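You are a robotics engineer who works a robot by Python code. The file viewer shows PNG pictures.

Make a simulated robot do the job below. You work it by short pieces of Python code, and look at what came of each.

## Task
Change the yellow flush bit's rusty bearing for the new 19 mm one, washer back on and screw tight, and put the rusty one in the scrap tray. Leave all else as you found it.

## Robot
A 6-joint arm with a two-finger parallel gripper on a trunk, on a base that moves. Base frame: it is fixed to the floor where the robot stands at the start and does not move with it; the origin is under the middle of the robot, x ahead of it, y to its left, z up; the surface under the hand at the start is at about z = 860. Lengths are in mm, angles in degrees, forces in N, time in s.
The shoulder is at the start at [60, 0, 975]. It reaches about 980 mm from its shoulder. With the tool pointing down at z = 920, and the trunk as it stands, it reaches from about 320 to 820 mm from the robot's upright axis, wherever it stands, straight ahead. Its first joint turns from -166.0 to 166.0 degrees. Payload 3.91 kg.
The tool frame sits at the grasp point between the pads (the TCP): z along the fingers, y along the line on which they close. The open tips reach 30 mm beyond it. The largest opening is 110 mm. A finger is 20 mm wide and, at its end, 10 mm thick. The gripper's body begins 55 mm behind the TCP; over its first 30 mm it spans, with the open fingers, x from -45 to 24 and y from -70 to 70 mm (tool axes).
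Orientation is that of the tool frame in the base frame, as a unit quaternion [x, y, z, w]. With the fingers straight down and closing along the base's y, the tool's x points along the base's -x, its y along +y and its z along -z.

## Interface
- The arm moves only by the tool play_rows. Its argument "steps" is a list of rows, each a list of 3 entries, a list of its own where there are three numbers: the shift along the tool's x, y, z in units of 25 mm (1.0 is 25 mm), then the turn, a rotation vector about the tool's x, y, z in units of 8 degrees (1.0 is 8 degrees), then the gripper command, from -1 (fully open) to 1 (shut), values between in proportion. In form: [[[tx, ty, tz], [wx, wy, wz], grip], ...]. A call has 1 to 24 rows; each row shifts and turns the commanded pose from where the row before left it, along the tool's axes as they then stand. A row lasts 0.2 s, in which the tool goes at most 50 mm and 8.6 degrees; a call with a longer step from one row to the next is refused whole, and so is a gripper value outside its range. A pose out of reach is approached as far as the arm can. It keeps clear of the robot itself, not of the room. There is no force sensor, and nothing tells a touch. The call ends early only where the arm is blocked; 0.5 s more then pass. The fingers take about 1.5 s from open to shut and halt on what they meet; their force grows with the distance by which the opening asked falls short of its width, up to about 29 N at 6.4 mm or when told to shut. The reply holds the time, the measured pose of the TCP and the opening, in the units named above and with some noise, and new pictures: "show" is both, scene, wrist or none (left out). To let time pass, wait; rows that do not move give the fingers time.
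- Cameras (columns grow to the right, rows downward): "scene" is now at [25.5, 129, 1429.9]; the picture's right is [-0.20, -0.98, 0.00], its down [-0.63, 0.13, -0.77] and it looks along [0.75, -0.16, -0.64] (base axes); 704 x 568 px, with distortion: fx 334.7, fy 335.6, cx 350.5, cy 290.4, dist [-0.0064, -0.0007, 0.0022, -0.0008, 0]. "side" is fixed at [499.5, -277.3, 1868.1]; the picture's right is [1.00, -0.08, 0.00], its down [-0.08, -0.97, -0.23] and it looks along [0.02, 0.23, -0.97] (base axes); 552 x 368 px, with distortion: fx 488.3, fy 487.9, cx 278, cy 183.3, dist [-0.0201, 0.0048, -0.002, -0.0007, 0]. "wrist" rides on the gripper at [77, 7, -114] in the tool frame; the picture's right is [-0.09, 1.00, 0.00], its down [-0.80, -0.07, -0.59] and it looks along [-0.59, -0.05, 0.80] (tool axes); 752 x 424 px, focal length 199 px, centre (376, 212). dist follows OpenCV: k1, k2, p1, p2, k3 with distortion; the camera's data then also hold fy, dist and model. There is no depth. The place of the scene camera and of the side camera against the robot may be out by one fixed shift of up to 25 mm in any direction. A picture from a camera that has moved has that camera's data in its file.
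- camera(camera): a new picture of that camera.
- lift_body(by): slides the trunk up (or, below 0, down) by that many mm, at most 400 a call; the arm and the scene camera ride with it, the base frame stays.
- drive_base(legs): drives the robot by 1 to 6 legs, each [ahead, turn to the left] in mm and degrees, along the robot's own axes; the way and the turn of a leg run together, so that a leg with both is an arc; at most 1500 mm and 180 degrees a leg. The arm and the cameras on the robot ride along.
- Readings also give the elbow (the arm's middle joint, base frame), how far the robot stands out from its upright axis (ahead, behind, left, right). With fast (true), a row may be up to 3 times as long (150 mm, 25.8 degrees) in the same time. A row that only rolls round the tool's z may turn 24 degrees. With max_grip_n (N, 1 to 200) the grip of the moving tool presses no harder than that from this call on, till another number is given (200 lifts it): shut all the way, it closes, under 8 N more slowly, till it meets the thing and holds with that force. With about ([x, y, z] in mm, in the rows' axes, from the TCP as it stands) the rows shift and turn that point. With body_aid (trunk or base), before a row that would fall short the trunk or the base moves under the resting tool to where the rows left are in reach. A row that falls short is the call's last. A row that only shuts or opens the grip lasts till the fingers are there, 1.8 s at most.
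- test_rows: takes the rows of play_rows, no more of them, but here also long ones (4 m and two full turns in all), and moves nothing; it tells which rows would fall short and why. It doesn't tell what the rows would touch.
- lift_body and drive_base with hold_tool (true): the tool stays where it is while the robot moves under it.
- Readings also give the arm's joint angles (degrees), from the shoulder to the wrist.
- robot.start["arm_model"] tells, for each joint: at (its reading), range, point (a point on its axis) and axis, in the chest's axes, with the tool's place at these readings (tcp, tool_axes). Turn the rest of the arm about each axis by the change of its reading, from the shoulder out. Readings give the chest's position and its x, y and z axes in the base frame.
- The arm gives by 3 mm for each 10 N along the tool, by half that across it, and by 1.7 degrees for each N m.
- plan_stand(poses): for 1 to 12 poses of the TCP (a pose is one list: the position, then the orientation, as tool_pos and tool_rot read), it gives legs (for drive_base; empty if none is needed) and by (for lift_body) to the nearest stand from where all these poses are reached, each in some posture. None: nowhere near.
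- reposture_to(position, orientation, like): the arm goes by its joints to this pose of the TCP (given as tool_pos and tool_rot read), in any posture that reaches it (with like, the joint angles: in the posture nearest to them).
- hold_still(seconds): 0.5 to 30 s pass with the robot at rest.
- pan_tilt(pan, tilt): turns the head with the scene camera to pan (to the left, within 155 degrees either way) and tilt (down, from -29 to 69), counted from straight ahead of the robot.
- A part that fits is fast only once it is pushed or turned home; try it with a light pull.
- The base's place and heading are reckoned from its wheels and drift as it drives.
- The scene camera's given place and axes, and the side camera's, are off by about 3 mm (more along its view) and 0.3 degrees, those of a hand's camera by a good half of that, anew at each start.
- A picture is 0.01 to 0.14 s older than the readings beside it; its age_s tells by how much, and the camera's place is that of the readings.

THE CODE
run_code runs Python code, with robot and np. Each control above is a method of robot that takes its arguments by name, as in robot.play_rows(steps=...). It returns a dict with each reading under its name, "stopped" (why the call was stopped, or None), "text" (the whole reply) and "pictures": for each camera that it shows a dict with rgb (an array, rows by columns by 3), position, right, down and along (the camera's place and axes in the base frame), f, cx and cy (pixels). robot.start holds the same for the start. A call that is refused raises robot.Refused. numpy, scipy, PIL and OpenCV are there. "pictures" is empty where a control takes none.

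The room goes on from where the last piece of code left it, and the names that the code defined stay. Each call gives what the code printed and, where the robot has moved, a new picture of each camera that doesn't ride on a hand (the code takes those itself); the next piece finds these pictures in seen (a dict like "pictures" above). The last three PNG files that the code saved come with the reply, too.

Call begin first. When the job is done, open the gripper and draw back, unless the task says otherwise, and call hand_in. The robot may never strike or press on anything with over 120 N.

Request:
begin()

```text
The code runs in /workdir/runs/start0.
t: 0.0
tool_pos: [427.4, -46.8, 1125.1]
tool_rot: [0.0, 1.0, -0.001, 0.0]
finger_gap: 110.0
joint angles: [7.4, -5.3, 0.0, 108.1, 0.0, 77.2, -7.4]
elbow: [63.1, 1.7, 1376.9]
trunk travel left (down, up): [-400.0, 210.0]
robot x, y, heading: [0.6, 0.2, 0.0]
stands out: [472.0, 260.0, 263.0, 263.0]
chest position: [-0.2, -0.3, 974.6]
chest axes: [[1.0, 0.0, 0.0], [0.0, 1.0, 0.0], [0.0, 0.0, 1.0]]
head pan, tilt: [-11.7, 40.1]
at 0 s; pictures: scene, side
```

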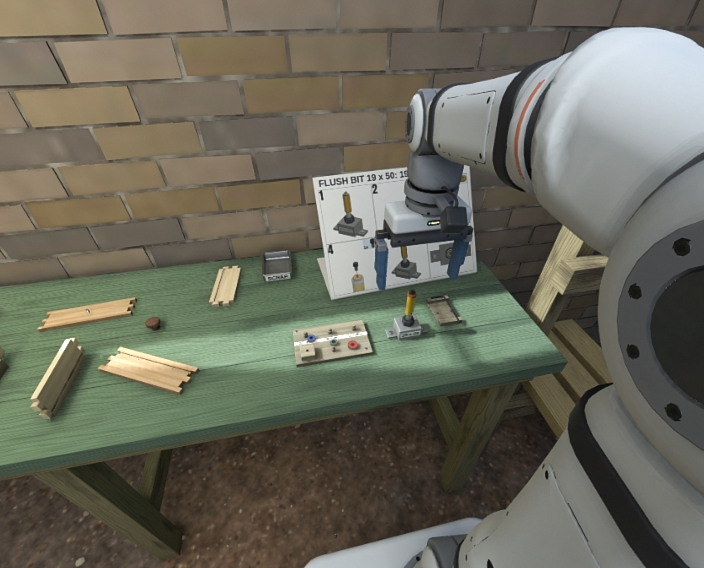

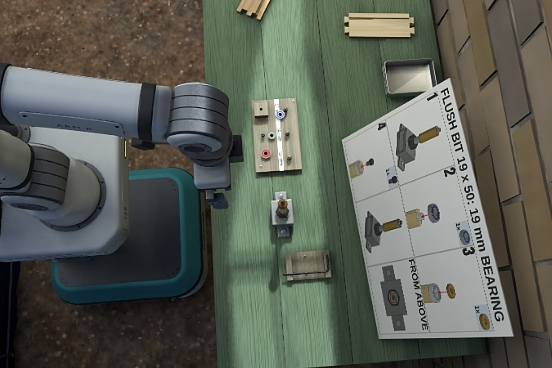

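```python
import numpy as np, cv2
from PIL import Image
print(robot.start.keys())
for k,v in robot.start.items():
    if k!='pictures': print(k, v)
for c in ['scene','side','wrist']:
    r=robot.camera(camera=c)
    p=r['pictures'][c]
    print(c,{k:v for k,v in p.items() if k!='rgb'})
    im=Image.fromarray(p['rgb'])
    im.resize((im.width*2,im.height*2),Image.LANCZOS).save(f'{c}.png')
```

```text
dict_keys(['stopped', 'text', 't', 'tool_pos', 'tool_rot', 'finger_gap', 'joint angles', 'elbow', 'trunk travel left (down, up)', 'robot x, y, heading', 'stands out', 'chest position', 'chest axes', 'head pan, tilt', 'pictures', 'arm_model'])
stopped None
text t: 0.0
tool_pos: [427.4, -46.8, 1125.1]
tool_rot: [0.0, 1.0, -0.001, 0.0]
finger_gap: 110.0
joint angles: [7.4, -5.3, 0.0, 108.1, 0.0, 77.2, -7.4]
elbow: [63.1, 1.7, 1376.9]
trunk travel left (down, up): [-400.0, 210.0]
robot x, y, heading: [0.6, 0.2, 0.0]
stands out: [472.0, 260.0, 263.0, 263.0]
chest position: [-0.2, -0.3, 974.6]
chest axes: [[1.0, 0.0, 0.0], [0.0, 1.0, 0.0], [0.0, 0.0, 1.0]]
head pan, tilt: [-11.7, 40.1]
t 0.0
tool_pos [427.4, -46.8, 1125.1]
tool_rot [0.0, 1.0, -0.001, 0.0]
finger_gap 110.0
joint angles [7.4, -5.3, 0.0, 108.1, 0.0, 77.2, -7.4]
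elbow [63.1, 1.7, 1376.9]
trunk travel left (down, up) [-400.0, 210.0]
robot x, y, heading [0.6, 0.2, 0.0]
stands out [472.0, 260.0, 263.0, 263.0]
chest position [-0.2, -0.3, 974.6]
chest axes [[1.0, 0.0, 0.0], [0.0, 1.0, 0.0], [0.0, 0.0, 1.0]]
head pan, tilt [-11.7, 40.1]
arm_model {'at': [7.35, -5.31, 0.0, 108.13, 0.0, 77.17, -7.35], 'range': [[-164.0, 164.0], [-84.0, 118.0], [0.0, 0.0], [2.0, 147.0], [-164.0, 164.0], [-115.0, 115.0], [-172.0, 172.0]], 'point': [[60.0, 0.0, -159.8], [60.0, 0.0, 0.2], [48.9, 1.4, 119.6], [60.6, -0.1, 401.9], [183.4, -16.0, 412.5], [426.7, -47.4, 356.7], [426.7, -47.4, 286.7]], 'axis': [[0.0, 0.0, -1.0], [0.128, 0.9918, 0.0], [0.0, 0.0, 0.0], [0.128, 0.9918, 0.0], [0.967, -0.1248, -0.2219], [0.128, 0.9918, 0.0], [0.0001, 0.0, -1.0]], 'slides': [False, False, False, False, False, False, False], 'tcp': [426.7, -47.4, 151.7], 'tool_axes': [[-1.0, 0.0, -0.0001], [0.0, 1.0, 0.0], [0.0001, 0.0, -1.0]]}
scene {'position': array([  25.5,  129. , 1429.9]), 'right': array([-0.2027, -0.9792,  0.    ]), 'down': array([-0.6306,  0.1305, -0.7651]), 'along': array([ 0.7492, -0.1551, -0.644 ]), 'f': 334.7, 'cx': 350.5, 'cy': 290.4, 'fy': 335.6, 'dist': array([-0.0064, -0.0007,  0.0022, -0.0008,  0.    ]), 'model': 'radial', 'age_s': 0.034}
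side {'position': array([ 499.5, -277.3, 1868.1]), 'right': array([ 0.9969, -0.0782,  0.    ]), 'down': array([-0.076 , -0.9695, -0.2331]), 'along': array([ 0.0182,  0.2323, -0.9725]), 'f': 488.3, 'cx': 278.0, 'cy': 183.3, 'fy': 487.9, 'dist': array([-0.0201,  0.0048, -0.002 , -0.0007,  0.    ]), 'model': 'radial', 'age_s': 0.049}
wrist {'position': array([ 349.4,  -40.6, 1239.9]), 'right': array([ 8.88e-02,  9.96e-01, -6.00e-04]), 'down': array([ 0.801 , -0.071 ,  0.5945]), 'along': array([ 0.5921, -0.0533, -0.8041]), 'f': 199.4, 'cx': 376.0, 'cy': 212.0, 'age_s': 0.019}
at 0 s; pictures: scene.png, side.png, wrist.png
```

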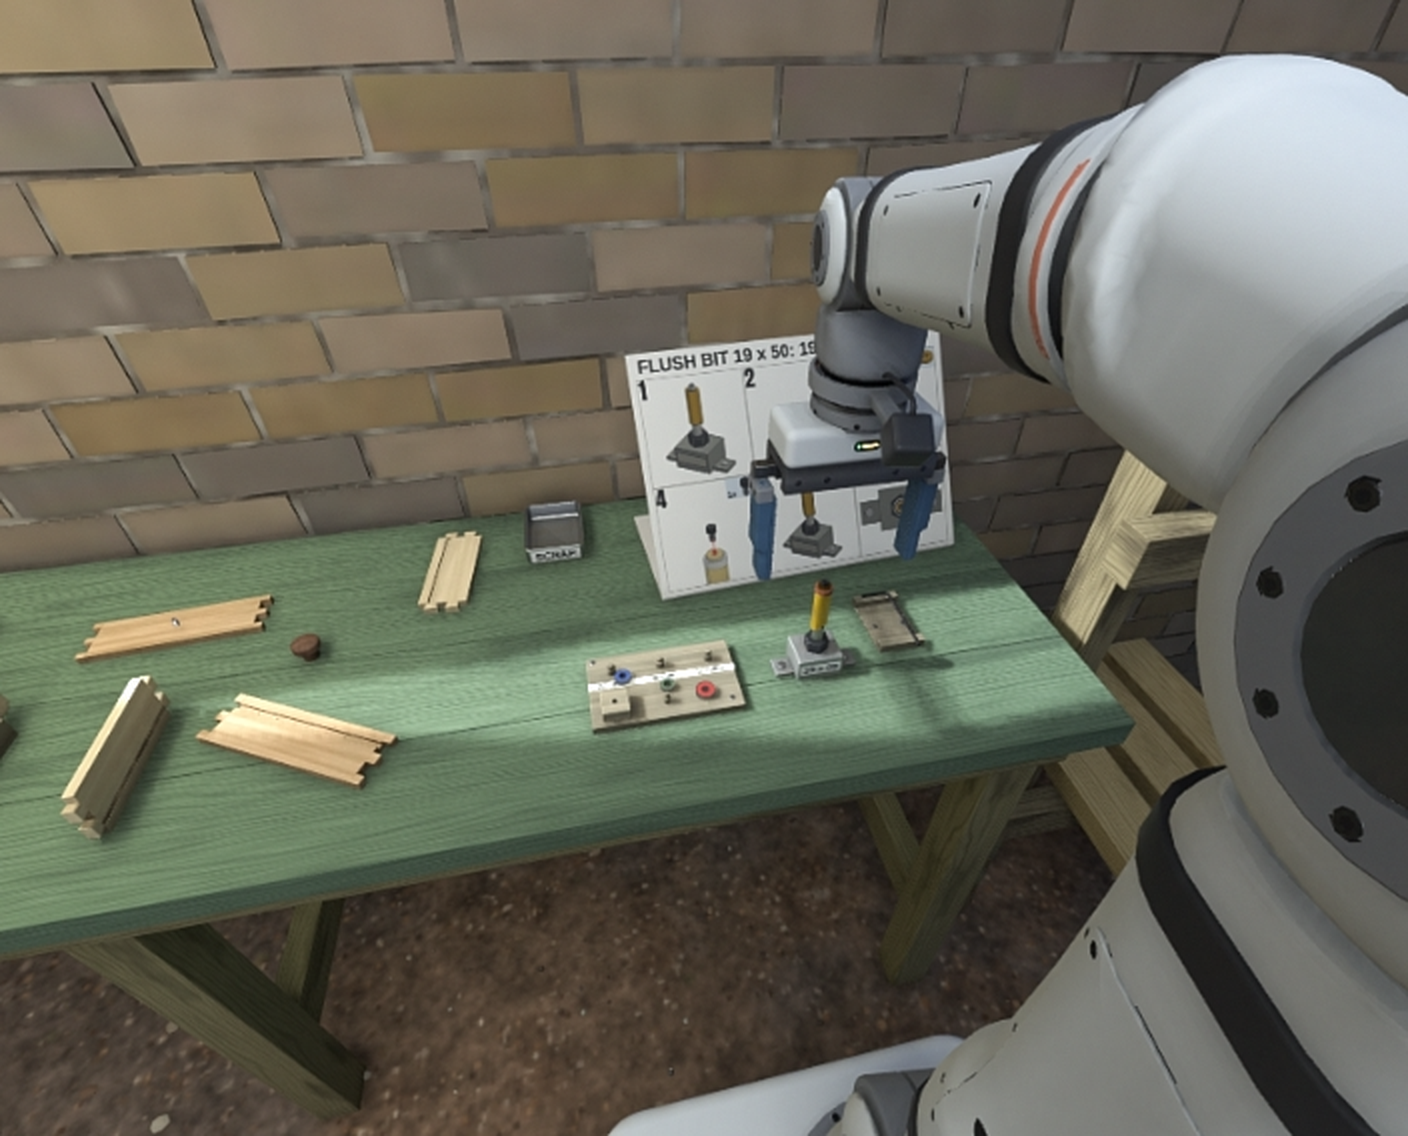

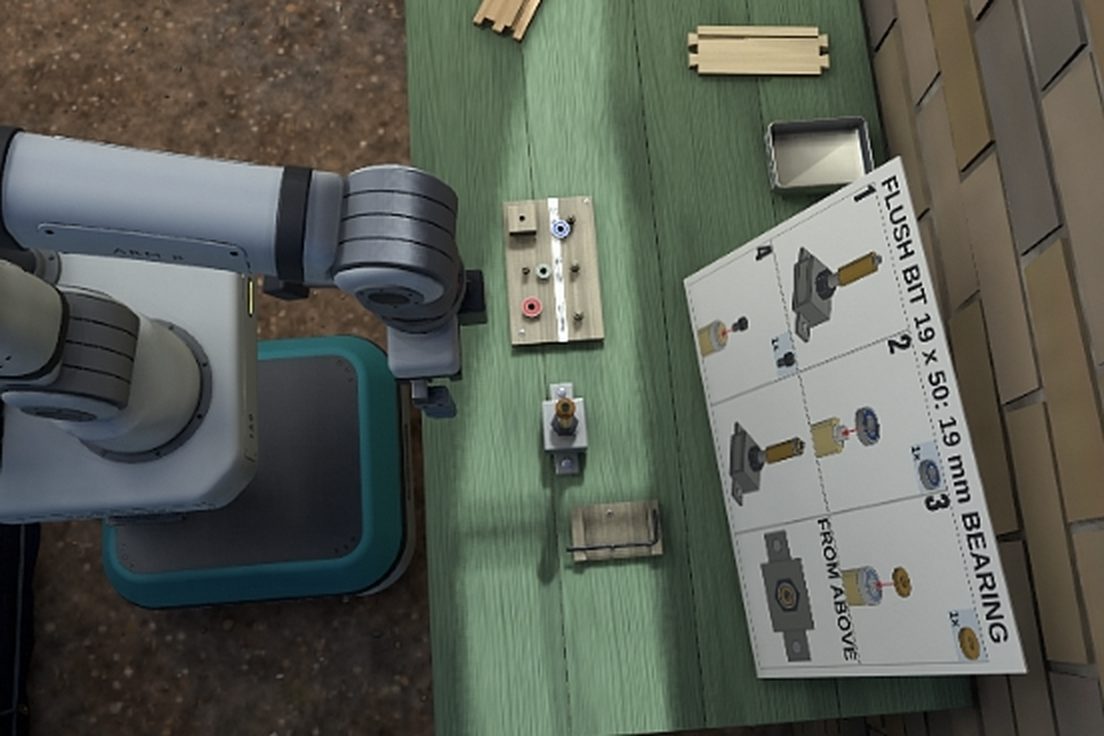

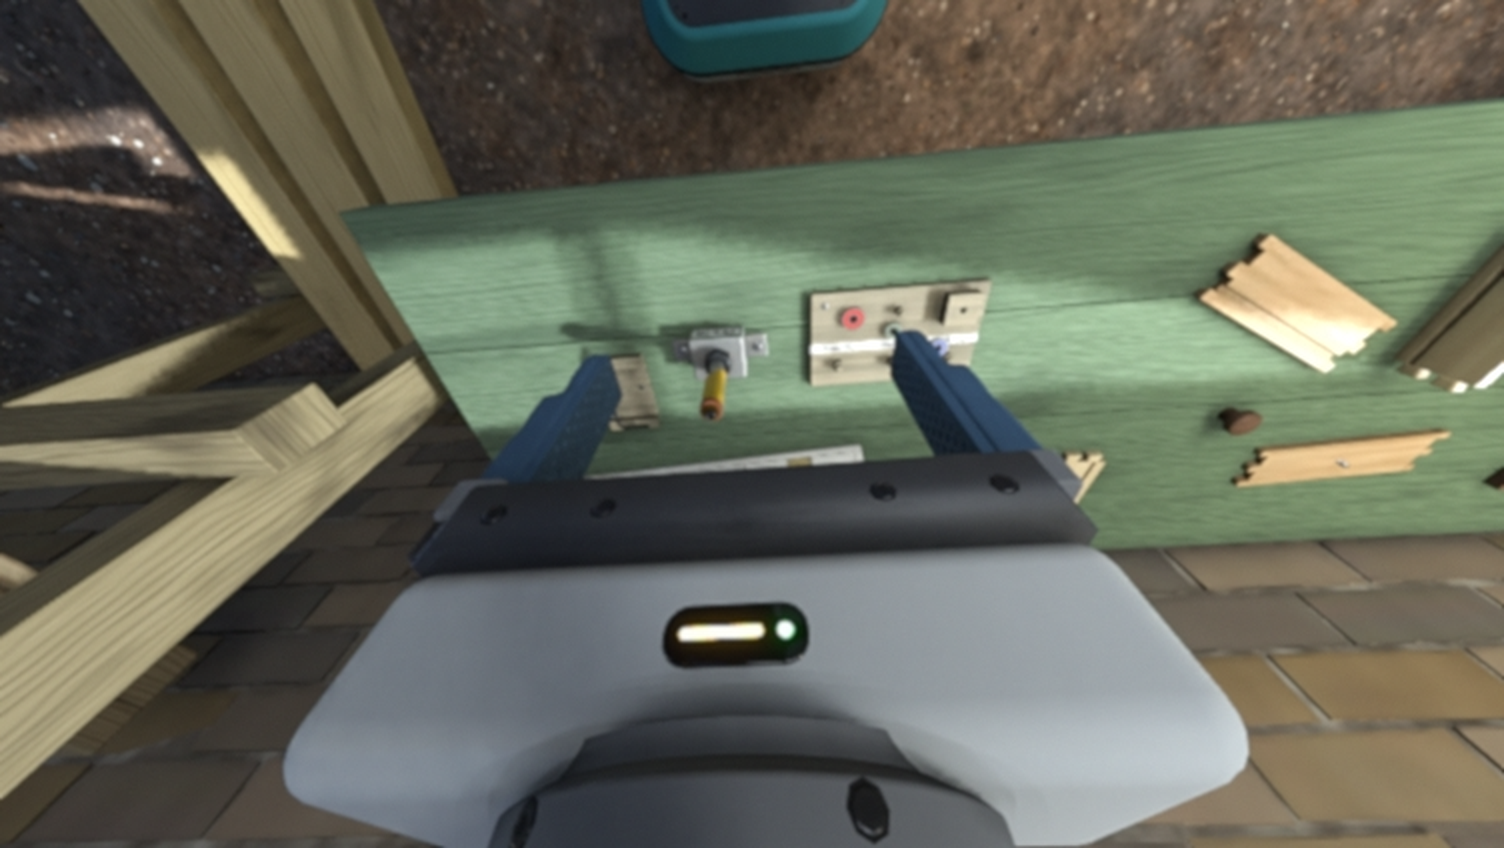

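```python
import time
from scipy.spatial.transform import Rotation as Rot
def cam(c):
    return robot.camera(camera=c)['pictures'][c]
def crop(p,box,scale,name,grid=0):
    rgb=p['rgb'] if isinstance(p,dict) else p
    x0,y0,x1,y1=box
    im=Image.fromarray(np.asarray(rgb).astype(np.uint8)).crop(box).resize((int((x1-x0)*scale),int((y1-y0)*scale)),Image.BICUBIC)
    im.save(name); return im
def multi(c,n=6):
    ps=[cam(c) for i in range(n)]
    p=dict(ps[-1]); p['rgb']=np.mean([q['rgb'].astype(float) for q in ps],0).round().astype(np.uint8)
    for k in ['position','right','down','along']:
        p[k]=np.mean([q[k] for q in ps],0)
    return p
def Kd(p):
    K=np.array([[p['f'],0,p['cx']],[0,p.get('fy',p['f']),p['cy']],[0,0,1.]])
    return K,np.array(p.get('dist',np.zeros(5)),float)
def Rc(p):
    M=np.array([p['right'],p['down'],p['along']],float)
    u,s,vt=np.linalg.svd(M); return u@vt
def proj(p,X):
    X=np.atleast_2d(np.array(X,float)); K,d=Kd(p)
    Y=(X-p['position'])@Rc(p).T
    return cv2.projectPoints(Y,np.zeros(3),np.zeros(3),K,d)[0].reshape(-1,2)
def ray(p,uv):
    K,d=Kd(p)
    n=cv2.undistortPoints(np.array([[uv]],float),K,d).reshape(2)
    v=Rc(p).T@np.array([n[0],n[1],1]); return v/np.linalg.norm(v)
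def onz(p,uv,z):
    v=ray(p,uv); o=np.array(p['position']); return o+v*(z-o[2])/v[2]
def tri(obs):
    A=np.zeros((3,3));b=np.zeros(3)
    for p,uv in obs:
        v=ray(p,uv);M=np.eye(3)-np.outer(v,v);A+=M;b+=M@p['position']
    X=np.linalg.solve(A,b)
    return X,[np.round(proj(p,X)[0]-uv,2) for p,uv in obs]
sc0=multi('scene');sd0=multi('side');w0=multi('wrist')
crop(sd0,(230,80,350,300),6,'a.png')
crop(sc0,(280,270,480,380),7,'b.png')
im=crop(sd0,(335,70,520,345),5,'c.png'); im.rotate(90,expand=True).save('c.png')
```

```text
at 0 s; pictures: a.png, b.png, c.png
```

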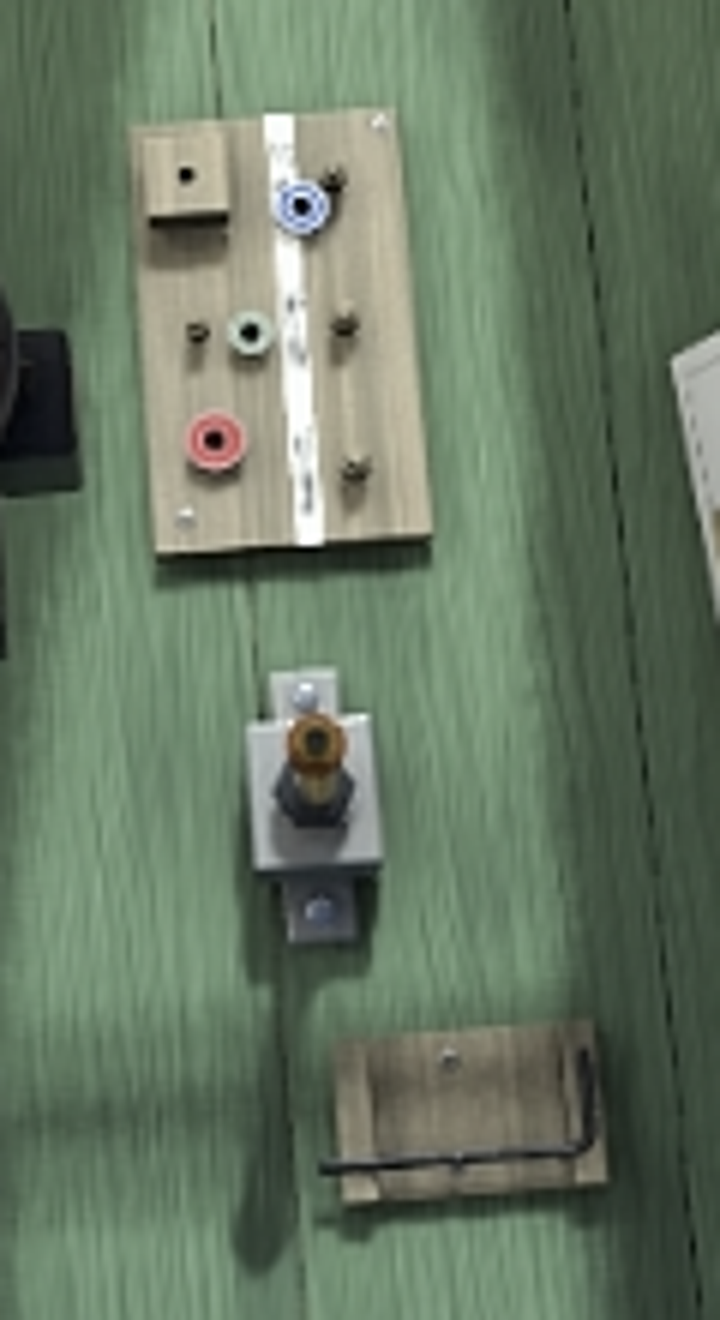

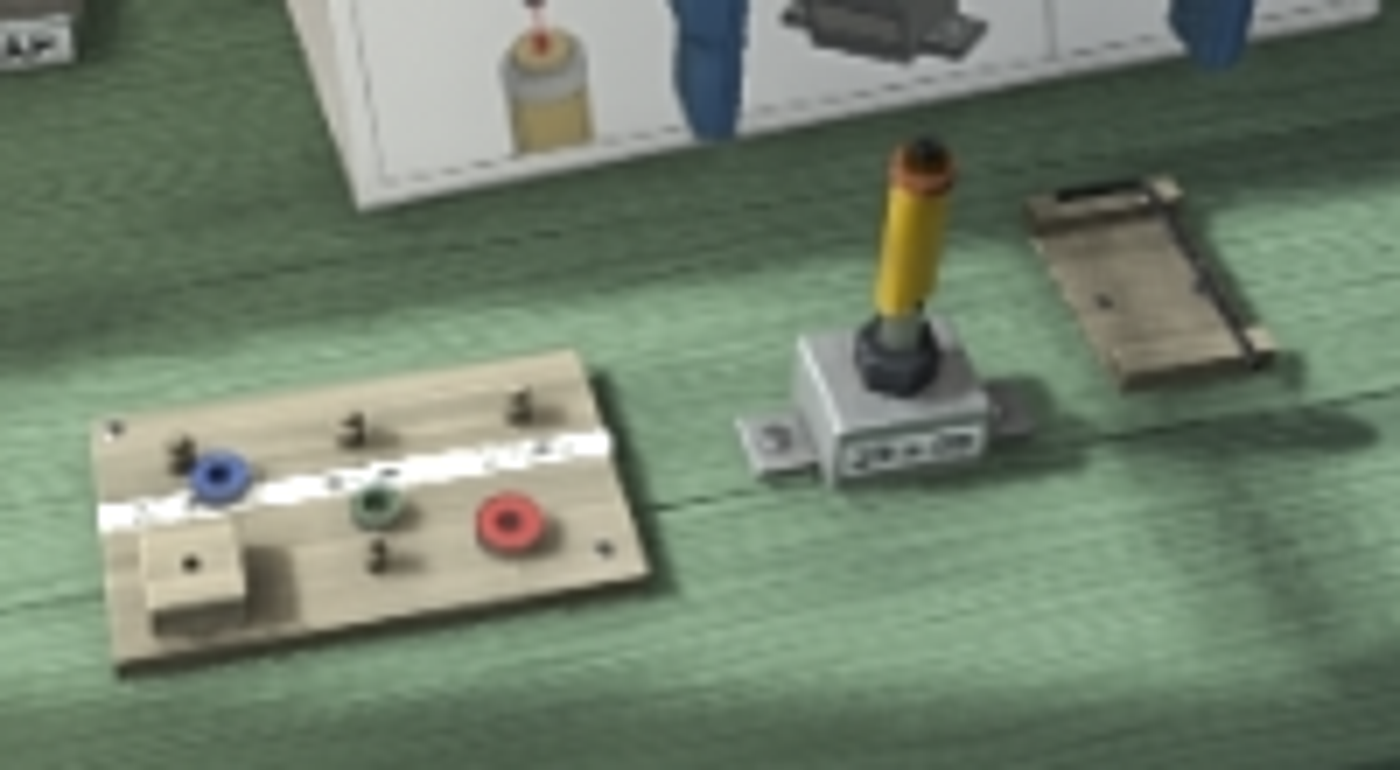

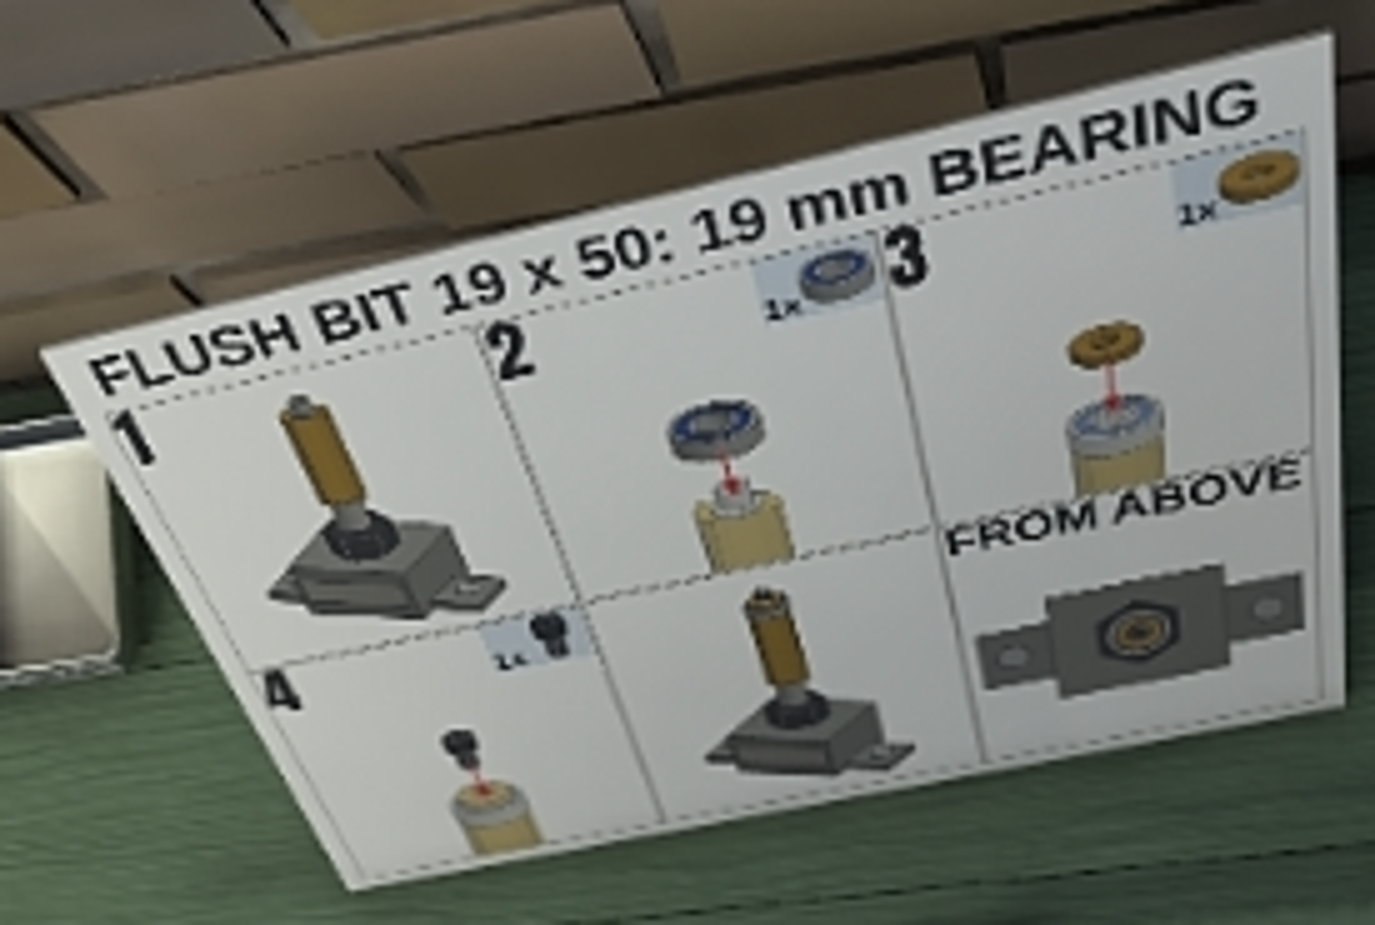

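```python
def A(u,v): return (230+u/6-0.5,80+v/6-0.5)
def B(u,v): return (280+u/7-0.5,270+v/7-0.5)
for n,a,b,w in [('screw',A(316,740),B(926,152),(712/2,413/2)),('red',A(215,440),B(510,521),(852/2,319/2)),('green',A(250,332),B(376,502),None),('blue',A(301,206),B(219,474),None),('blockhole',A(186,175),B(191,563),(963/2,310/2)),('keyend',A(322,1168),B(1255,362),None),('holderbolt',A(305,694),B(776,438),(757/2,345/2))]:
    X,e=tri([(sd0,a),(sc0,b)]); print(n,X.round(1),e)
    if w: 
        X,e=tri([(sd0,a),(sc0,b),(w0,w)]); print('   ',X.round(1),e)
rs=[robot.camera(camera='wrist') for i in range(5)]
print(rs[0]['text'])
for r in rs: print({k:v for k,v in r.items() if k not in('pictures','text')}, r['pictures']['wrist']['position'])
```

```text
screw [ 520.6 -103.3  980.3] [array([-0.13,  0.24]), array([-0.23, -0.09])]
    [522.4 -98.2 980.4] [array([ 0.59, -2.56]), array([-2.85, -0.37]), array([-6.56, -1.86])]
red [496.2  28.1 873.8] [array([-0.14,  0.31]), array([-0.3 , -0.13])]
    [496.7  31.8 878.2] [array([-0.06, -1.99]), array([-2.04, -1.38]), array([-4.47, -1.96])]
green [511.6  67.4 874.3] [array([-0.09,  0.22]), array([-0.21, -0.09])]
blue [533.7 114.  873.8] [array([-0.07,  0.2 ]), array([-0.19, -0.09])]
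blockhole [493.2 126.3 881. ] [array([-0.05,  0.14]), array([-0.14, -0.06])]
    [492.7 128.6 888.2] [array([-0.45, -2.12]), array([-1.51, -1.95]), array([-4.6, -2.1])]
keyend [ 513.2 -228.5  874.1] [array([-0.27,  0.41]), array([-0.42, -0.15])]
holderbolt [520.4 -65.  865.7] [array([-0.32,  0.61]), array([-0.59, -0.25])]
    [521.6 -60.4 866.8] [array([ 0.07, -1.69]), array([-2.66, -0.65]), array([-4.56, -1.32])]
taken
{'stopped': None, 'taken': ''} [ 349.4  -40.6 1239.9]
{'stopped': None, 'taken': ''} [ 349.4  -40.6 1239.9]
{'stopped': None, 'taken': ''} [ 349.4  -40.6 1239.9]
{'stopped': None, 'taken': ''} [ 349.4  -40.6 1239.9]
{'stopped': None, 'taken': ''} [ 349.4  -40.6 1239.9]
at 0 s; pictures: none, as the robot has not moved
```

```python
for i in range(6):
    r=robot.hold_still(seconds=0.5)
    p=cam('wrist')
    print(r['t'],r['tool_pos'],r['tool_rot'],r['finger_gap'],r['joint angles'],r['chest position'],p['position'],p['along'],p['right'])
print(r['text'])
```

```text
0.5 [427.5, -46.9, 1125.1] [0.0, 1.0, -0.001, 0.0] 110.0 [7.4, -5.3, 0.0, 108.1, 0.0, 77.2, -7.4] [-0.2, -0.3, 974.6] [ 349.4  -40.7 1239.9] [ 0.5921 -0.0534 -0.8041] [ 8.89e-02  9.96e-01 -7.00e-04]
1.0 [427.4, -46.8, 1125.1] [0.0, 1.0, -0.001, 0.0] 110.0 [7.4, -5.3, 0.0, 108.1, 0.0, 77.2, -7.4] [-0.2, -0.3, 974.6] [ 349.4  -40.6 1239.9] [ 0.5921 -0.0533 -0.8041] [ 8.88e-02  9.96e-01 -6.00e-04]
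1.5 [427.4, -46.8, 1125.1] [0.0, 1.0, -0.001, 0.0] 110.0 [7.4, -5.3, 0.0, 108.1, 0.0, 77.2, -7.4] [-0.2, -0.3, 974.6] [ 349.4  -40.6 1239.9] [ 0.5921 -0.0533 -0.8041] [ 8.88e-02  9.96e-01 -6.00e-04]
2.0 [427.4, -46.8, 1125.1] [0.0, 1.0, -0.001, 0.0] 110.0 [7.4, -5.3, 0.0, 108.1, 0.0, 77.2, -7.4] [-0.2, -0.3, 974.6] [ 349.4  -40.6 1239.9] [ 0.5921 -0.0533 -0.8041] [ 8.88e-02  9.96e-01 -6.00e-04]
2.5 [427.4, -46.8, 1125.1] [0.0, 1.0, -0.001, 0.0] 110.0 [7.4, -5.3, 0.0, 108.1, 0.0, 77.2, -7.4] [-0.2, -0.3, 974.6] [ 349.4  -40.6 1239.9] [ 0.5921 -0.0533 -0.8041] [ 8.89e-02  9.96e-01 -6.00e-04]
3.1 [427.4, -46.8, 1125.1] [0.0, 1.0, -0.001, 0.0] 110.0 [7.4, -5.3, 0.0, 108.1, 0.0, 77.2, -7.4] [-0.2, -0.3, 974.6] [ 349.4  -40.6 1239.9] [ 0.5921 -0.0533 -0.8041] [ 8.88e-02  9.96e-01 -6.00e-04]
t: 3.1
tool_pos: [427.4, -46.8, 1125.1]
tool_rot: [0.0, 1.0, -0.001, 0.0]
finger_gap: 110.0
joint angles: [7.4, -5.3, 0.0, 108.1, 0.0, 77.2, -7.4]
elbow: [63.1, 1.7, 1376.9]
trunk travel left (down, up): [-400.0, 210.0]
robot x, y, heading: [0.6, 0.2, 0.0]
stands out: [472.0, 260.0, 263.0, 263.0]
chest position: [-0.2, -0.3, 974.6]
chest axes: [[1.0, 0.0, 0.0], [0.0, 1.0, 0.0], [0.0, 0.0, 1.0]]
head pan, tilt: [-11.7, 40.1]
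at 3 s; pictures: scene, side
```

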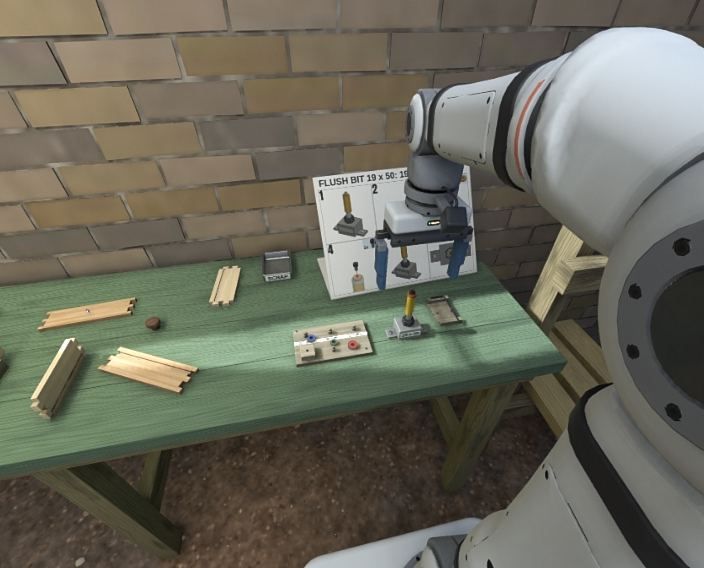

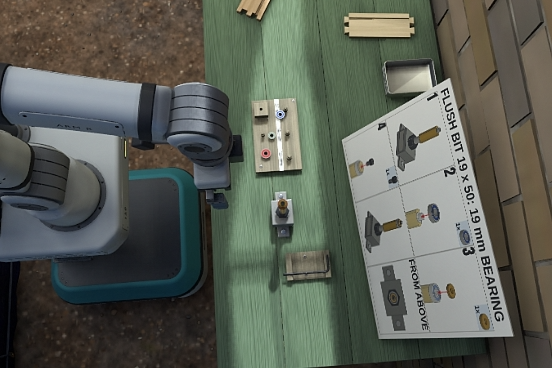

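```python
R0=np.diag([-1.,1,-1])
def Rz(a): return Rot.from_euler('z',a,degrees=True).as_matrix()
def Ry(a): return Rot.from_euler('y',a,degrees=True).as_matrix()
def Rx(a): return Rot.from_euler('x',a,degrees=True).as_matrix()
def ori(yaw=0,pitch=0,roll=0):
    # pitch about tool y, roll about tool x
    return Rz(yaw)@R0@Ry(pitch)@Rx(roll)
S=dict(p=np.array(r['tool_pos'],float),R=Rot.from_quat(r['tool_rot']).as_matrix(),g=-1.0,last=r)
def gap2g(gap): return 1-2*gap/110
def meas(r=None):
    r=r or S['last']
    return np.array(r['tool_pos'],float),Rot.from_quat(r['tool_rot']).as_matrix()
def rows_to(p0,Ra,p1,Rb,g,v=25,w=6,nmin=1,about=None):
    a=np.zeros(3) if about is None else np.array(about,float)
    q0=p0+Ra@a; q1=p1+Rb@a
    rv=Rot.from_matrix(Ra.T@Rb).as_rotvec()
    n=int(max(nmin,np.ceil(max(np.linalg.norm(p1-p0),np.linalg.norm(q1-q0))/v-1e-6),np.ceil(np.degrees(np.linalg.norm(rv))/w-1e-6)))
    rows=[];pp=p0;RR=Ra
    for i in range(1,n+1):
        Rn=Ra@Rot.from_rotvec(rv*i/n).as_matrix(); pn=q0+(q1-q0)*i/n-Rn@a
        rows.append([list(map(float,RR.T@(pn-pp)/25)),list(map(float,np.degrees(rv/n)/8)),float(g)])
        pp,RR=pn,Rn
    return rows
def status(r=None):
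    r=r or S['last']; p,R=meas(r)
    e=np.degrees(Rot.from_matrix(R@S['R'].T).as_rotvec())
    print(f"t={r['t']} pos={p} err={(p-S['p']).round(2)} rerr={e.round(2)} gap={r['finger_gap']} J={r['joint angles']} chest={r['chest position'][2]} stop={r['stopped']}")
def play(rows,**kw):
    for i in range(0,len(rows),24):
        ch=rows[i:i+24]
        r=robot.play_rows(steps=ch,**kw)
        S['last']=r
        for t,w,g in ch:
            S['p']=S['p']+S['R']@np.array(t)*25
            S['R']=S['R']@Rot.from_rotvec(np.radians(np.array(w)*8)).as_matrix()
            S['g']=g
        if r['stopped']:
            print('STOPPED',r['text']); raise RuntimeError('stopped')
    return r
def go(p=None,R=None,g=None,v=25,w=6,nmin=1,about=None,quiet=False,**kw):
    p=S['p'] if p is None else np.array(p,float); R=S['R'] if R is None else R; g=S['g'] if g is None else g
    r=play(rows_to(S['p'],S['R'],p,R,g,v,w,nmin,about),**kw)
    if not quiet: status()
    return r
for n,a,b in [('BL',(342,140),(332,299)),('TL',(450,78),(313,178)),('BR',(379,338),(477,271))]:
    print(n,tri([(sd0,a),(sc0,b)]))
print('TR',onz(sd0,(513,336),1100))
go([480,70,1060],ori(0))
go([500,75,960],ori(0))
w1=multi('wrist'); crop(w1,(0,0,752,424),2,'a.png'); crop(w1,(256,90,496,260),6,'b.png')
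```

```text
BL (array([663.26196628,  46.75245816, 862.39597301]), [array([-0.27,  0.69]), array([-0.56, -0.25])])
TL (array([ 813.05723402,   58.09096631, 1120.38519561]), [array([-0.08,  0.29]), array([-0.18, -0.1 ])])
BR (array([ 689.82649821, -367.8252251 ,  869.79538631]), [array([-0.67,  1.06]), array([-0.88, -0.28])])
TR [ 850.55439466 -359.66865186 1100.        ]
t=4.7 pos=[ 479.8   69.6 1061.3] err=[-0.2 -0.4  1.3] rerr=[-0.11  0.    0.  ] gap=110.0 J=[-9.6, 4.5, 0.0, 107.7, -0.1, 67.9, 9.6] chest=974.7 stop=None
t=6.1 pos=[499.5  76.5 961.6] err=[-0.5  1.5  1.6] rerr=[-0.11  0.    0.  ] gap=110.0 J=[-9.8, 13.0, 0.0, 113.7, 0.0, 53.4, 9.8] chest=974.7 stop=None
at 6 s; pictures: scene, side, a.png, b.png
```

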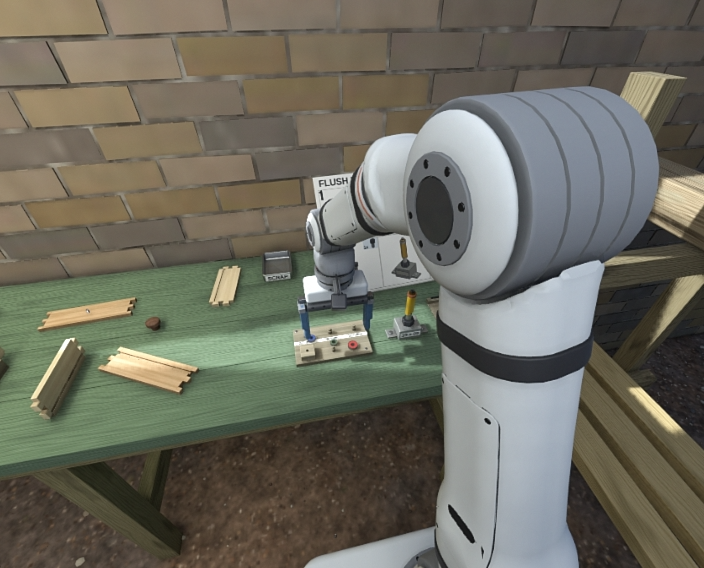

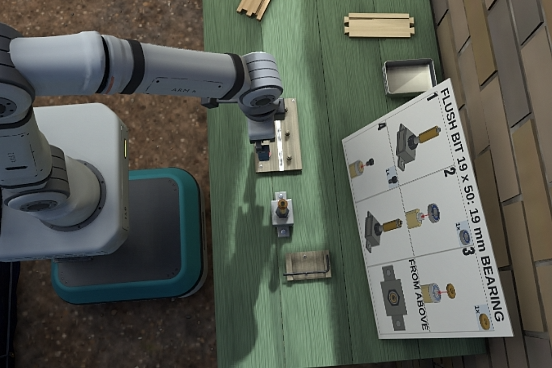

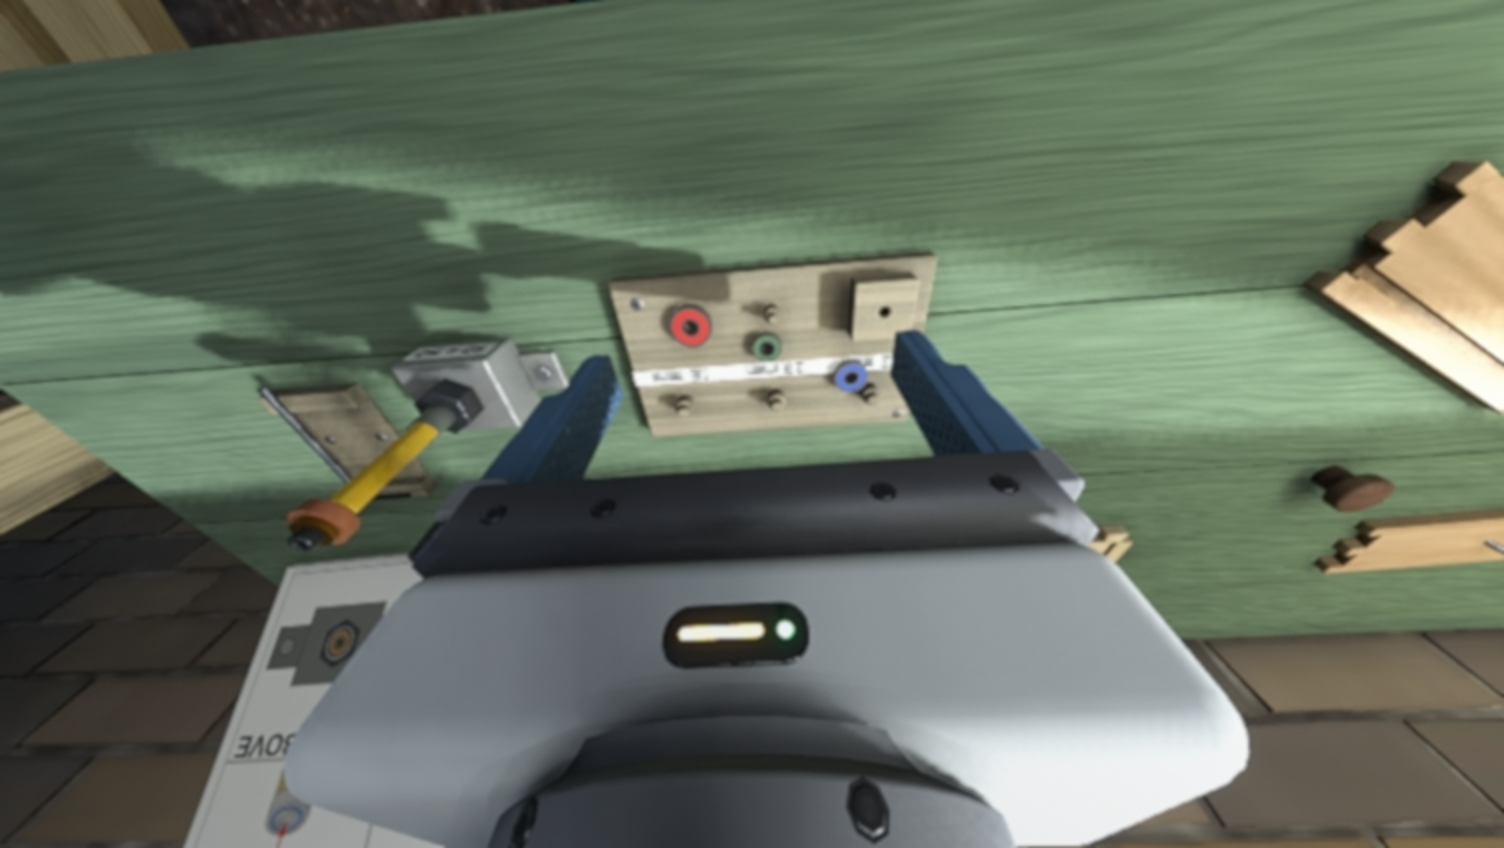

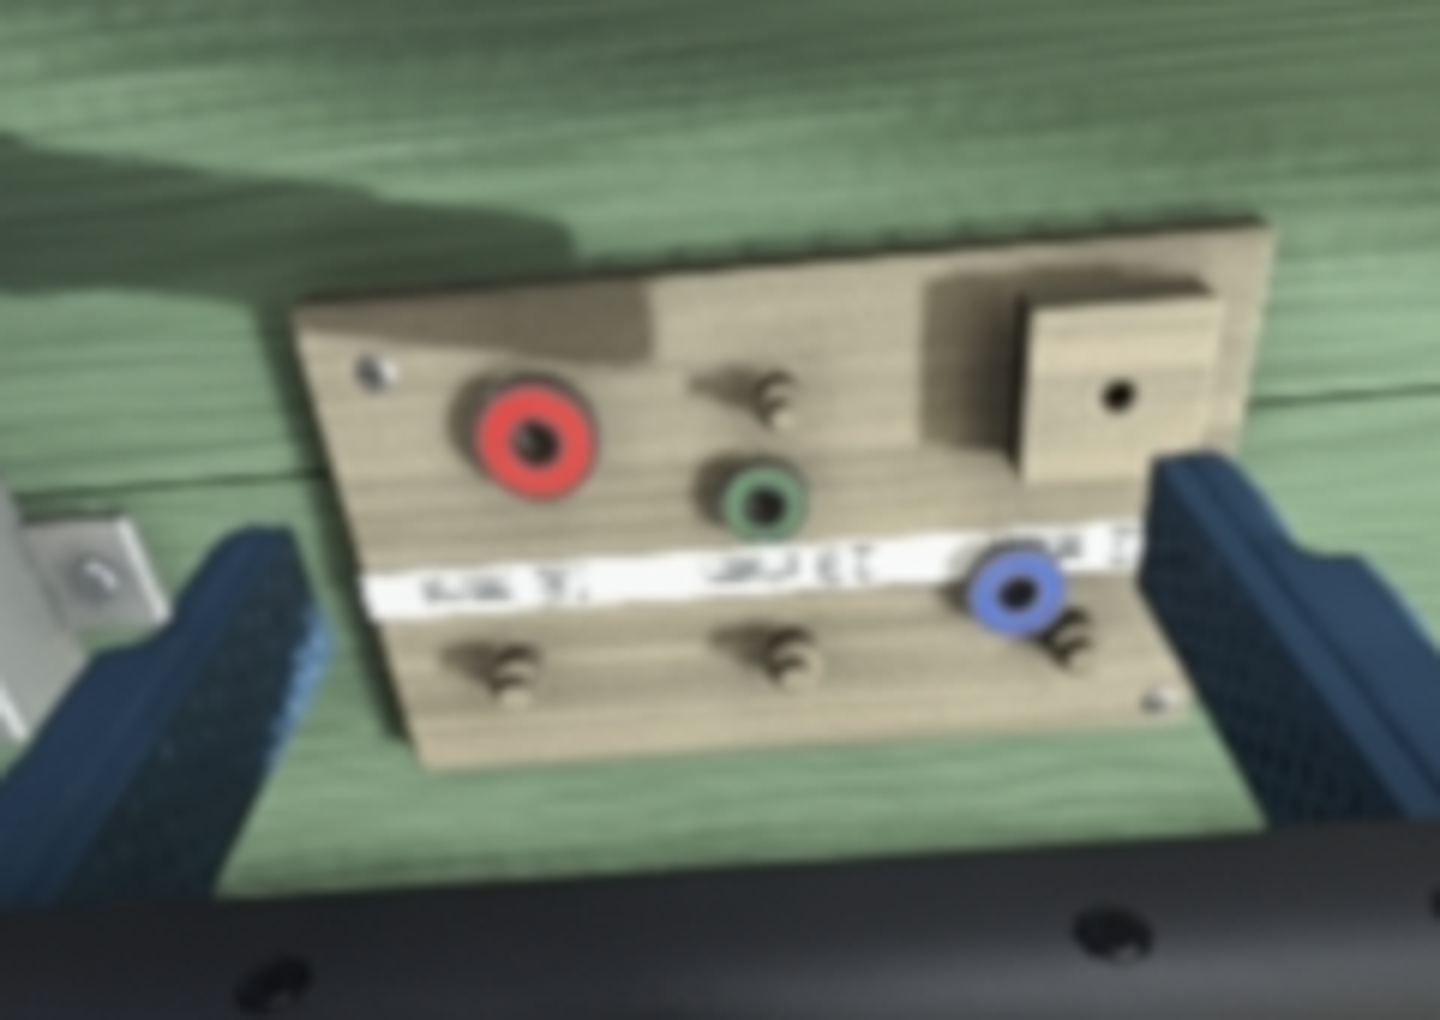

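```python
def hold(s=0.5,quiet=False):
    r=robot.hold_still(seconds=s); S['last']=r
    if not quiet: status()
    return r
for i in range(3): hold(0.7)
go([500,75,960],ori(0)); hold()
go([510,75,960]);hold()
go([520,75,960]);hold()
go([520,85,960]);hold()
go([520,75,960]);hold()
go([520,75,950]);hold()
go([520,75,960]);hold()
```

```text
t=6.8 pos=[499.5  76.4 961.8] err=[-0.5  1.4  1.8] rerr=[-0.11  0.    0.  ] gap=110.0 J=[-9.8, 12.9, 0.0, 113.7, 0.0, 53.4, 9.8] chest=974.6 stop=None
t=7.5 pos=[499.5  76.4 961.8] err=[-0.5  1.4  1.8] rerr=[-0.11  0.    0.  ] gap=110.0 J=[-9.8, 12.9, 0.0, 113.7, 0.0, 53.4, 9.8] chest=974.6 stop=None
t=8.2 pos=[499.5  76.4 961.8] err=[-0.5  1.4  1.8] rerr=[-0.11  0.    0.  ] gap=110.0 J=[-9.8, 12.9, 0.0, 113.7, 0.0, 53.4, 9.8] chest=974.6 stop=None
t=8.4 pos=[499.5  76.4 961.8] err=[-0.5  1.4  1.8] rerr=[-0.11  0.    0.  ] gap=110.0 J=[-9.8, 12.9, 0.0, 113.7, 0.0, 53.4, 9.8] chest=974.6 stop=None
t=8.9 pos=[499.5  76.4 961.8] err=[-0.5  1.4  1.8] rerr=[-0.11  0.    0.  ] gap=110.0 J=[-9.8, 12.9, 0.0, 113.7, 0.0, 53.4, 9.8] chest=974.6 stop=None
t=9.6 pos=[508.9  75.6 961. ] err=[-1.1  0.6  1. ] rerr=[-0.11  0.    0.  ] gap=110.0 J=[-9.5, 14.1, 0.0, 111.9, 0.0, 54.0, 9.5] chest=974.6 stop=None
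t=10.1 pos=[508.9  75.7 960.9] err=[-1.1  0.7  0.9] rerr=[-0.11  0.    0.  ] gap=110.0 J=[-9.5, 14.1, 0.0, 111.9, 0.0, 54.0, 9.5] chest=974.6 stop=None
t=10.7 pos=[519.9  74.1 961.9] err=[-0.1 -0.9  1.9] rerr=[-0.11  0.    0.  ] gap=110.0 J=[-9.2, 15.3, 0.0, 110.0, 0.0, 54.7, 9.2] chest=974.7 stop=None
t=11.2 pos=[520.   74.3 961.6] err=[ 0.  -0.7  1.6] rerr=[-0.11  0.    0.  ] gap=110.0 J=[-9.3, 15.3, 0.0, 110.1, 0.0, 54.6, 9.3] chest=974.6 stop=None
t=11.7 pos=[519.   86.  960.9] err=[-1.   1.   0.9] rerr=[-0.11  0.    0.  ] gap=110.0 J=[-10.5, 15.6, 0.0, 109.9, -0.1, 54.5, 10.6] chest=974.6 stop=None
t=12.2 pos=[518.8  85.8 961.1] err=[-1.2  0.8  1.1] rerr=[-0.11  0.    0.  ] gap=110.0 J=[-10.5, 15.6, 0.0, 109.9, 0.0, 54.5, 10.5] chest=974.6 stop=None
t=12.7 pos=[519.4  76.2 962.2] err=[-0.6  1.2  2.2] rerr=[-0.11  0.    0.  ] gap=110.0 J=[-9.3, 15.3, 0.0, 110.2, 0.1, 54.4, 9.3] chest=974.6 stop=None
t=13.2 pos=[519.4  76.2 962.3] err=[-0.6  1.2  2.3] rerr=[-0.11  0.    0.  ] gap=110.0 J=[-9.4, 15.3, 0.0, 110.2, 0.0, 54.4, 9.4] chest=974.6 stop=None
t=13.8 pos=[519.7  75.8 950.3] err=[-0.3  0.8  0.3] rerr=[-0.11  0.11  0.  ] gap=110.0 J=[-9.4, 16.1, 0.0, 110.9, 0.0, 53.0, 9.4] chest=974.6 stop=None
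t=14.3 pos=[519.8  75.8 950.8] err=[-0.2  0.8  0.8] rerr=[-0.11  0.    0.  ] gap=110.0 J=[-9.4, 16.1, 0.0, 110.9, 0.0, 53.0, 9.4] chest=974.6 stop=None
t=15.0 pos=[519.7  76.6 961. ] err=[-0.3  1.6  1. ] rerr=[-0.11  0.    0.  ] gap=110.0 J=[-9.4, 15.4, 0.0, 110.1, 0.0, 54.5, 9.4] chest=974.6 stop=None
t=15.5 pos=[519.4  76.6 960.8] err=[-0.6  1.6  0.8] rerr=[-0.11  0.    0.  ] gap=110.0 J=[-9.4, 15.4, 0.0, 110.1, 0.0, 54.5, 9.4] chest=974.6 stop=None
at 15 s; pictures: scene, side
```

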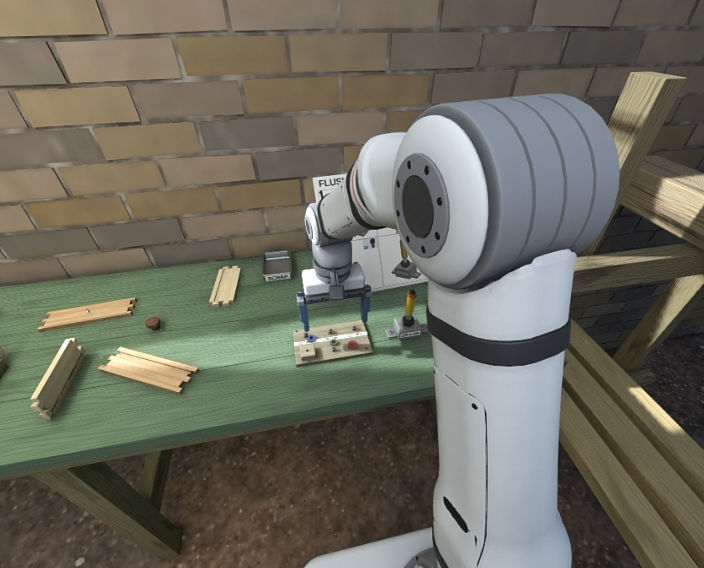

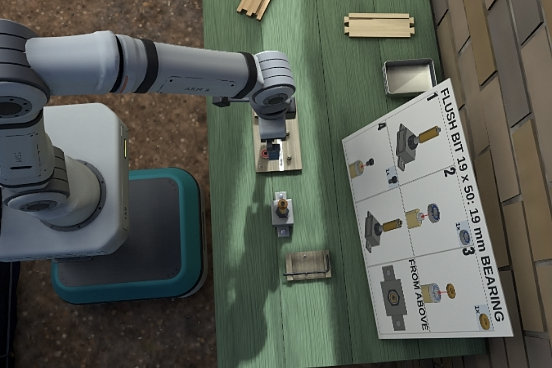

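```python
LOG=[]
def snap(n=4,tag=''):
    p=multi('wrist',n); p['cp']=S['p'].copy(); p['cR']=S['R'].copy(); p['mp'],p['mR']=meas(); p['J']=np.array(S['last']['joint angles']); p['gap']=S['last']['finger_gap']; p['tag']=tag
    LOG.append(p); return p
def gray(p): return cv2.cvtColor(p['rgb'],cv2.COLOR_RGB2GRAY).astype(np.float32)
def shift(p,q,box):
    x0,y0,x1,y1=box
    a=gray(p)[y0:y1,x0:x1]; b=gray(q)[y0:y1,x0:x1]
    W=np.eye(2,3,dtype=np.float32)
    cc,W=cv2.findTransformECC(a,b,W,cv2.MOTION_TRANSLATION,(3,100,1e-6),None,1)
    return W[:,2]
base=np.array([520,75,960.])
ref=snap()
for d in [(10,0,0),(-10,0,0),(0,10,0),(0,-10,0),(0,0,10),(0,0,-10),(2,0,0),(-2,0,0),(0,2,0),(0,-2,0)]:
    go(base+d,quiet=True); go(base,quiet=True); hold(0.5,True)
    q=snap()
    print(d,(q['mp']-base).round(2),(q['position']-ref['position']).round(2),'img',shift(ref,q,(320,110,440,200)).round(3),shift(ref,q,(150,180,250,250)).round(3), q['J'])
```

```text
(10, 0, 0) [-1.3  2.   1. ] [-1.1  0.6  0. ] img [-0.067  0.639] [0.156 0.45 ] [ -9.4  15.3   0.  110.2   0.   54.4   9.4]
(-10, 0, 0) [-1.6  1.   1.4] [-1.   0.1  1.3] img [-0.257 -0.032] [ 0.237 -0.247] [ -9.4  15.3   0.  110.1   0.   54.6   9.4]
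(0, 10, 0) [0.3 0.7 0.6] [-0.7  0.2 -0.3] img [ 0.305 -0.052] [ 0.231 -0.053] [ -9.4  15.4   0.  110.1   0.   54.5   9.4]
(0, -10, 0) [-1.5 -0.4  1.2] [-1.2  0.2  0.2] img [0.341 0.241] [0.757 0.05 ] [ -9.4  15.3   0.  110.2   0.   54.5   9.4]
(0, 0, 10) [ 0.2 -0.3  0.6] [-0.9 -0.2  0.3] img [1.278 0.194] [0.954 0.237] [ -9.2  15.4   0.  110.2   0.   54.4   9.2]
(0, 0, -10) [-0.7  0.4  2.4] [-1.9 -2.   1.3] img [ 1.916 -0.351] [ 2.496 -0.484] [ -9.1  15.3   0.  110.1   0.   54.6   9.1]
(2, 0, 0) [-0.1  0.5  0.9] [-0.4 -1.4 -0.3] img [ 0.896 -0.576] [ 0.73  -0.558] [ -9.3  15.4   0.  110.    0.   54.5   9.3]
(-2, 0, 0) [0.6 0.7 1. ] [-0.5 -1.1 -0.1] img [ 0.653 -0.538] [ 0.665 -0.547] [ -9.3  15.4   0.  110.    0.   54.6   9.3]
(0, 2, 0) [ 0.4 -0.5  1.7] [-0.8 -1.5  0.1] img [ 0.911 -0.401] [ 1.29  -0.471] [ -9.3  15.3   0.  110.1   0.   54.6   9.3]
(0, -2, 0) [-0.3 -1.3  1.2] [-0.5 -1.5 -0.3] img [ 0.972 -0.476] [ 0.896 -0.432] [ -9.3  15.4   0.  110.1   0.   54.5   9.3]
at 32 s; pictures: scene, side
```

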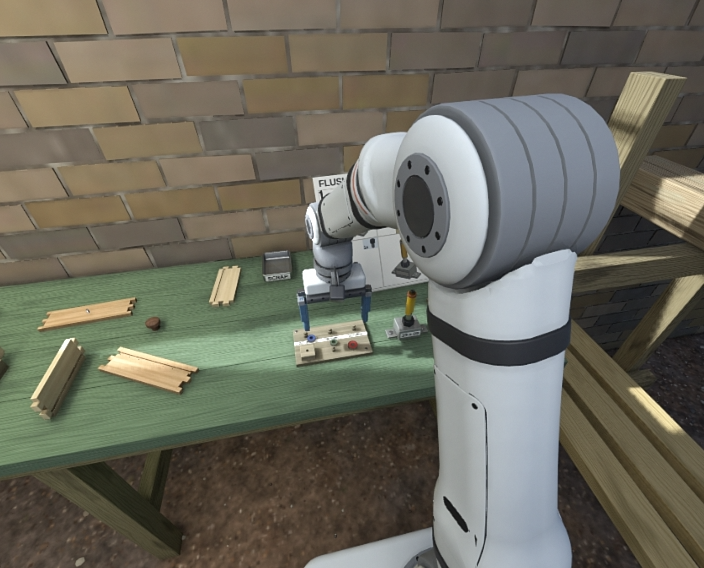

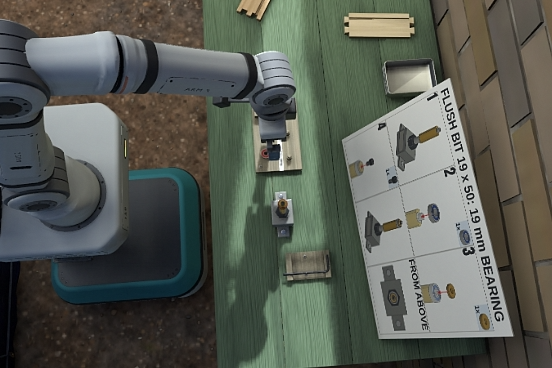

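```python
go([560,75,925],ori(0)); hold(0.5,True)
b1=snap(); crop(b1,(226,20,526,220),5,'a.png')
go([560,75,1040]); go([585,-94,1040]); hold(0.5,True); t1=snap()
go([585,-94,970]); hold(0.5,True); t2=snap()
crop(t2,(0,0,752,424),2,'b.png'); crop(t2,(316,30,436,150),8,'c.png')
```

```text
t=33.5 pos=[558.6  74.4 926. ] err=[-1.4 -0.6  1. ] rerr=[-0.11  0.    0.  ] gap=110.0 J=[-8.5, 22.7, 0.0, 105.2, 0.0, 52.1, 8.5] chest=974.7 stop=None
t=35.5 pos=[ 559.4   72.8 1040.7] err=[-0.6 -2.2  0.7] rerr=[-0.11  0.    0.  ] gap=110.0 J=[-8.4, 16.1, 0.0, 95.6, 0.0, 68.2, 8.4] chest=974.6 stop=None
t=37.3 pos=[ 585.5  -93.9 1041.1] err=[0.5 0.1 1.1] rerr=[0. 0. 0.] gap=110.0 J=[10.2, 20.0, 0.0, 90.2, 0.1, 69.8, -10.3] chest=974.7 stop=None
t=38.8 pos=[584.7 -94.4 970.9] err=[-0.3 -0.4  0.9] rerr=[-0.11  0.11  0.  ] gap=110.0 J=[10.1, 23.4, 0.0, 96.4, 0.0, 60.2, -10.1] chest=974.7 stop=None
at 39 s; pictures: scene, side, a.png, b.png, c.png
```

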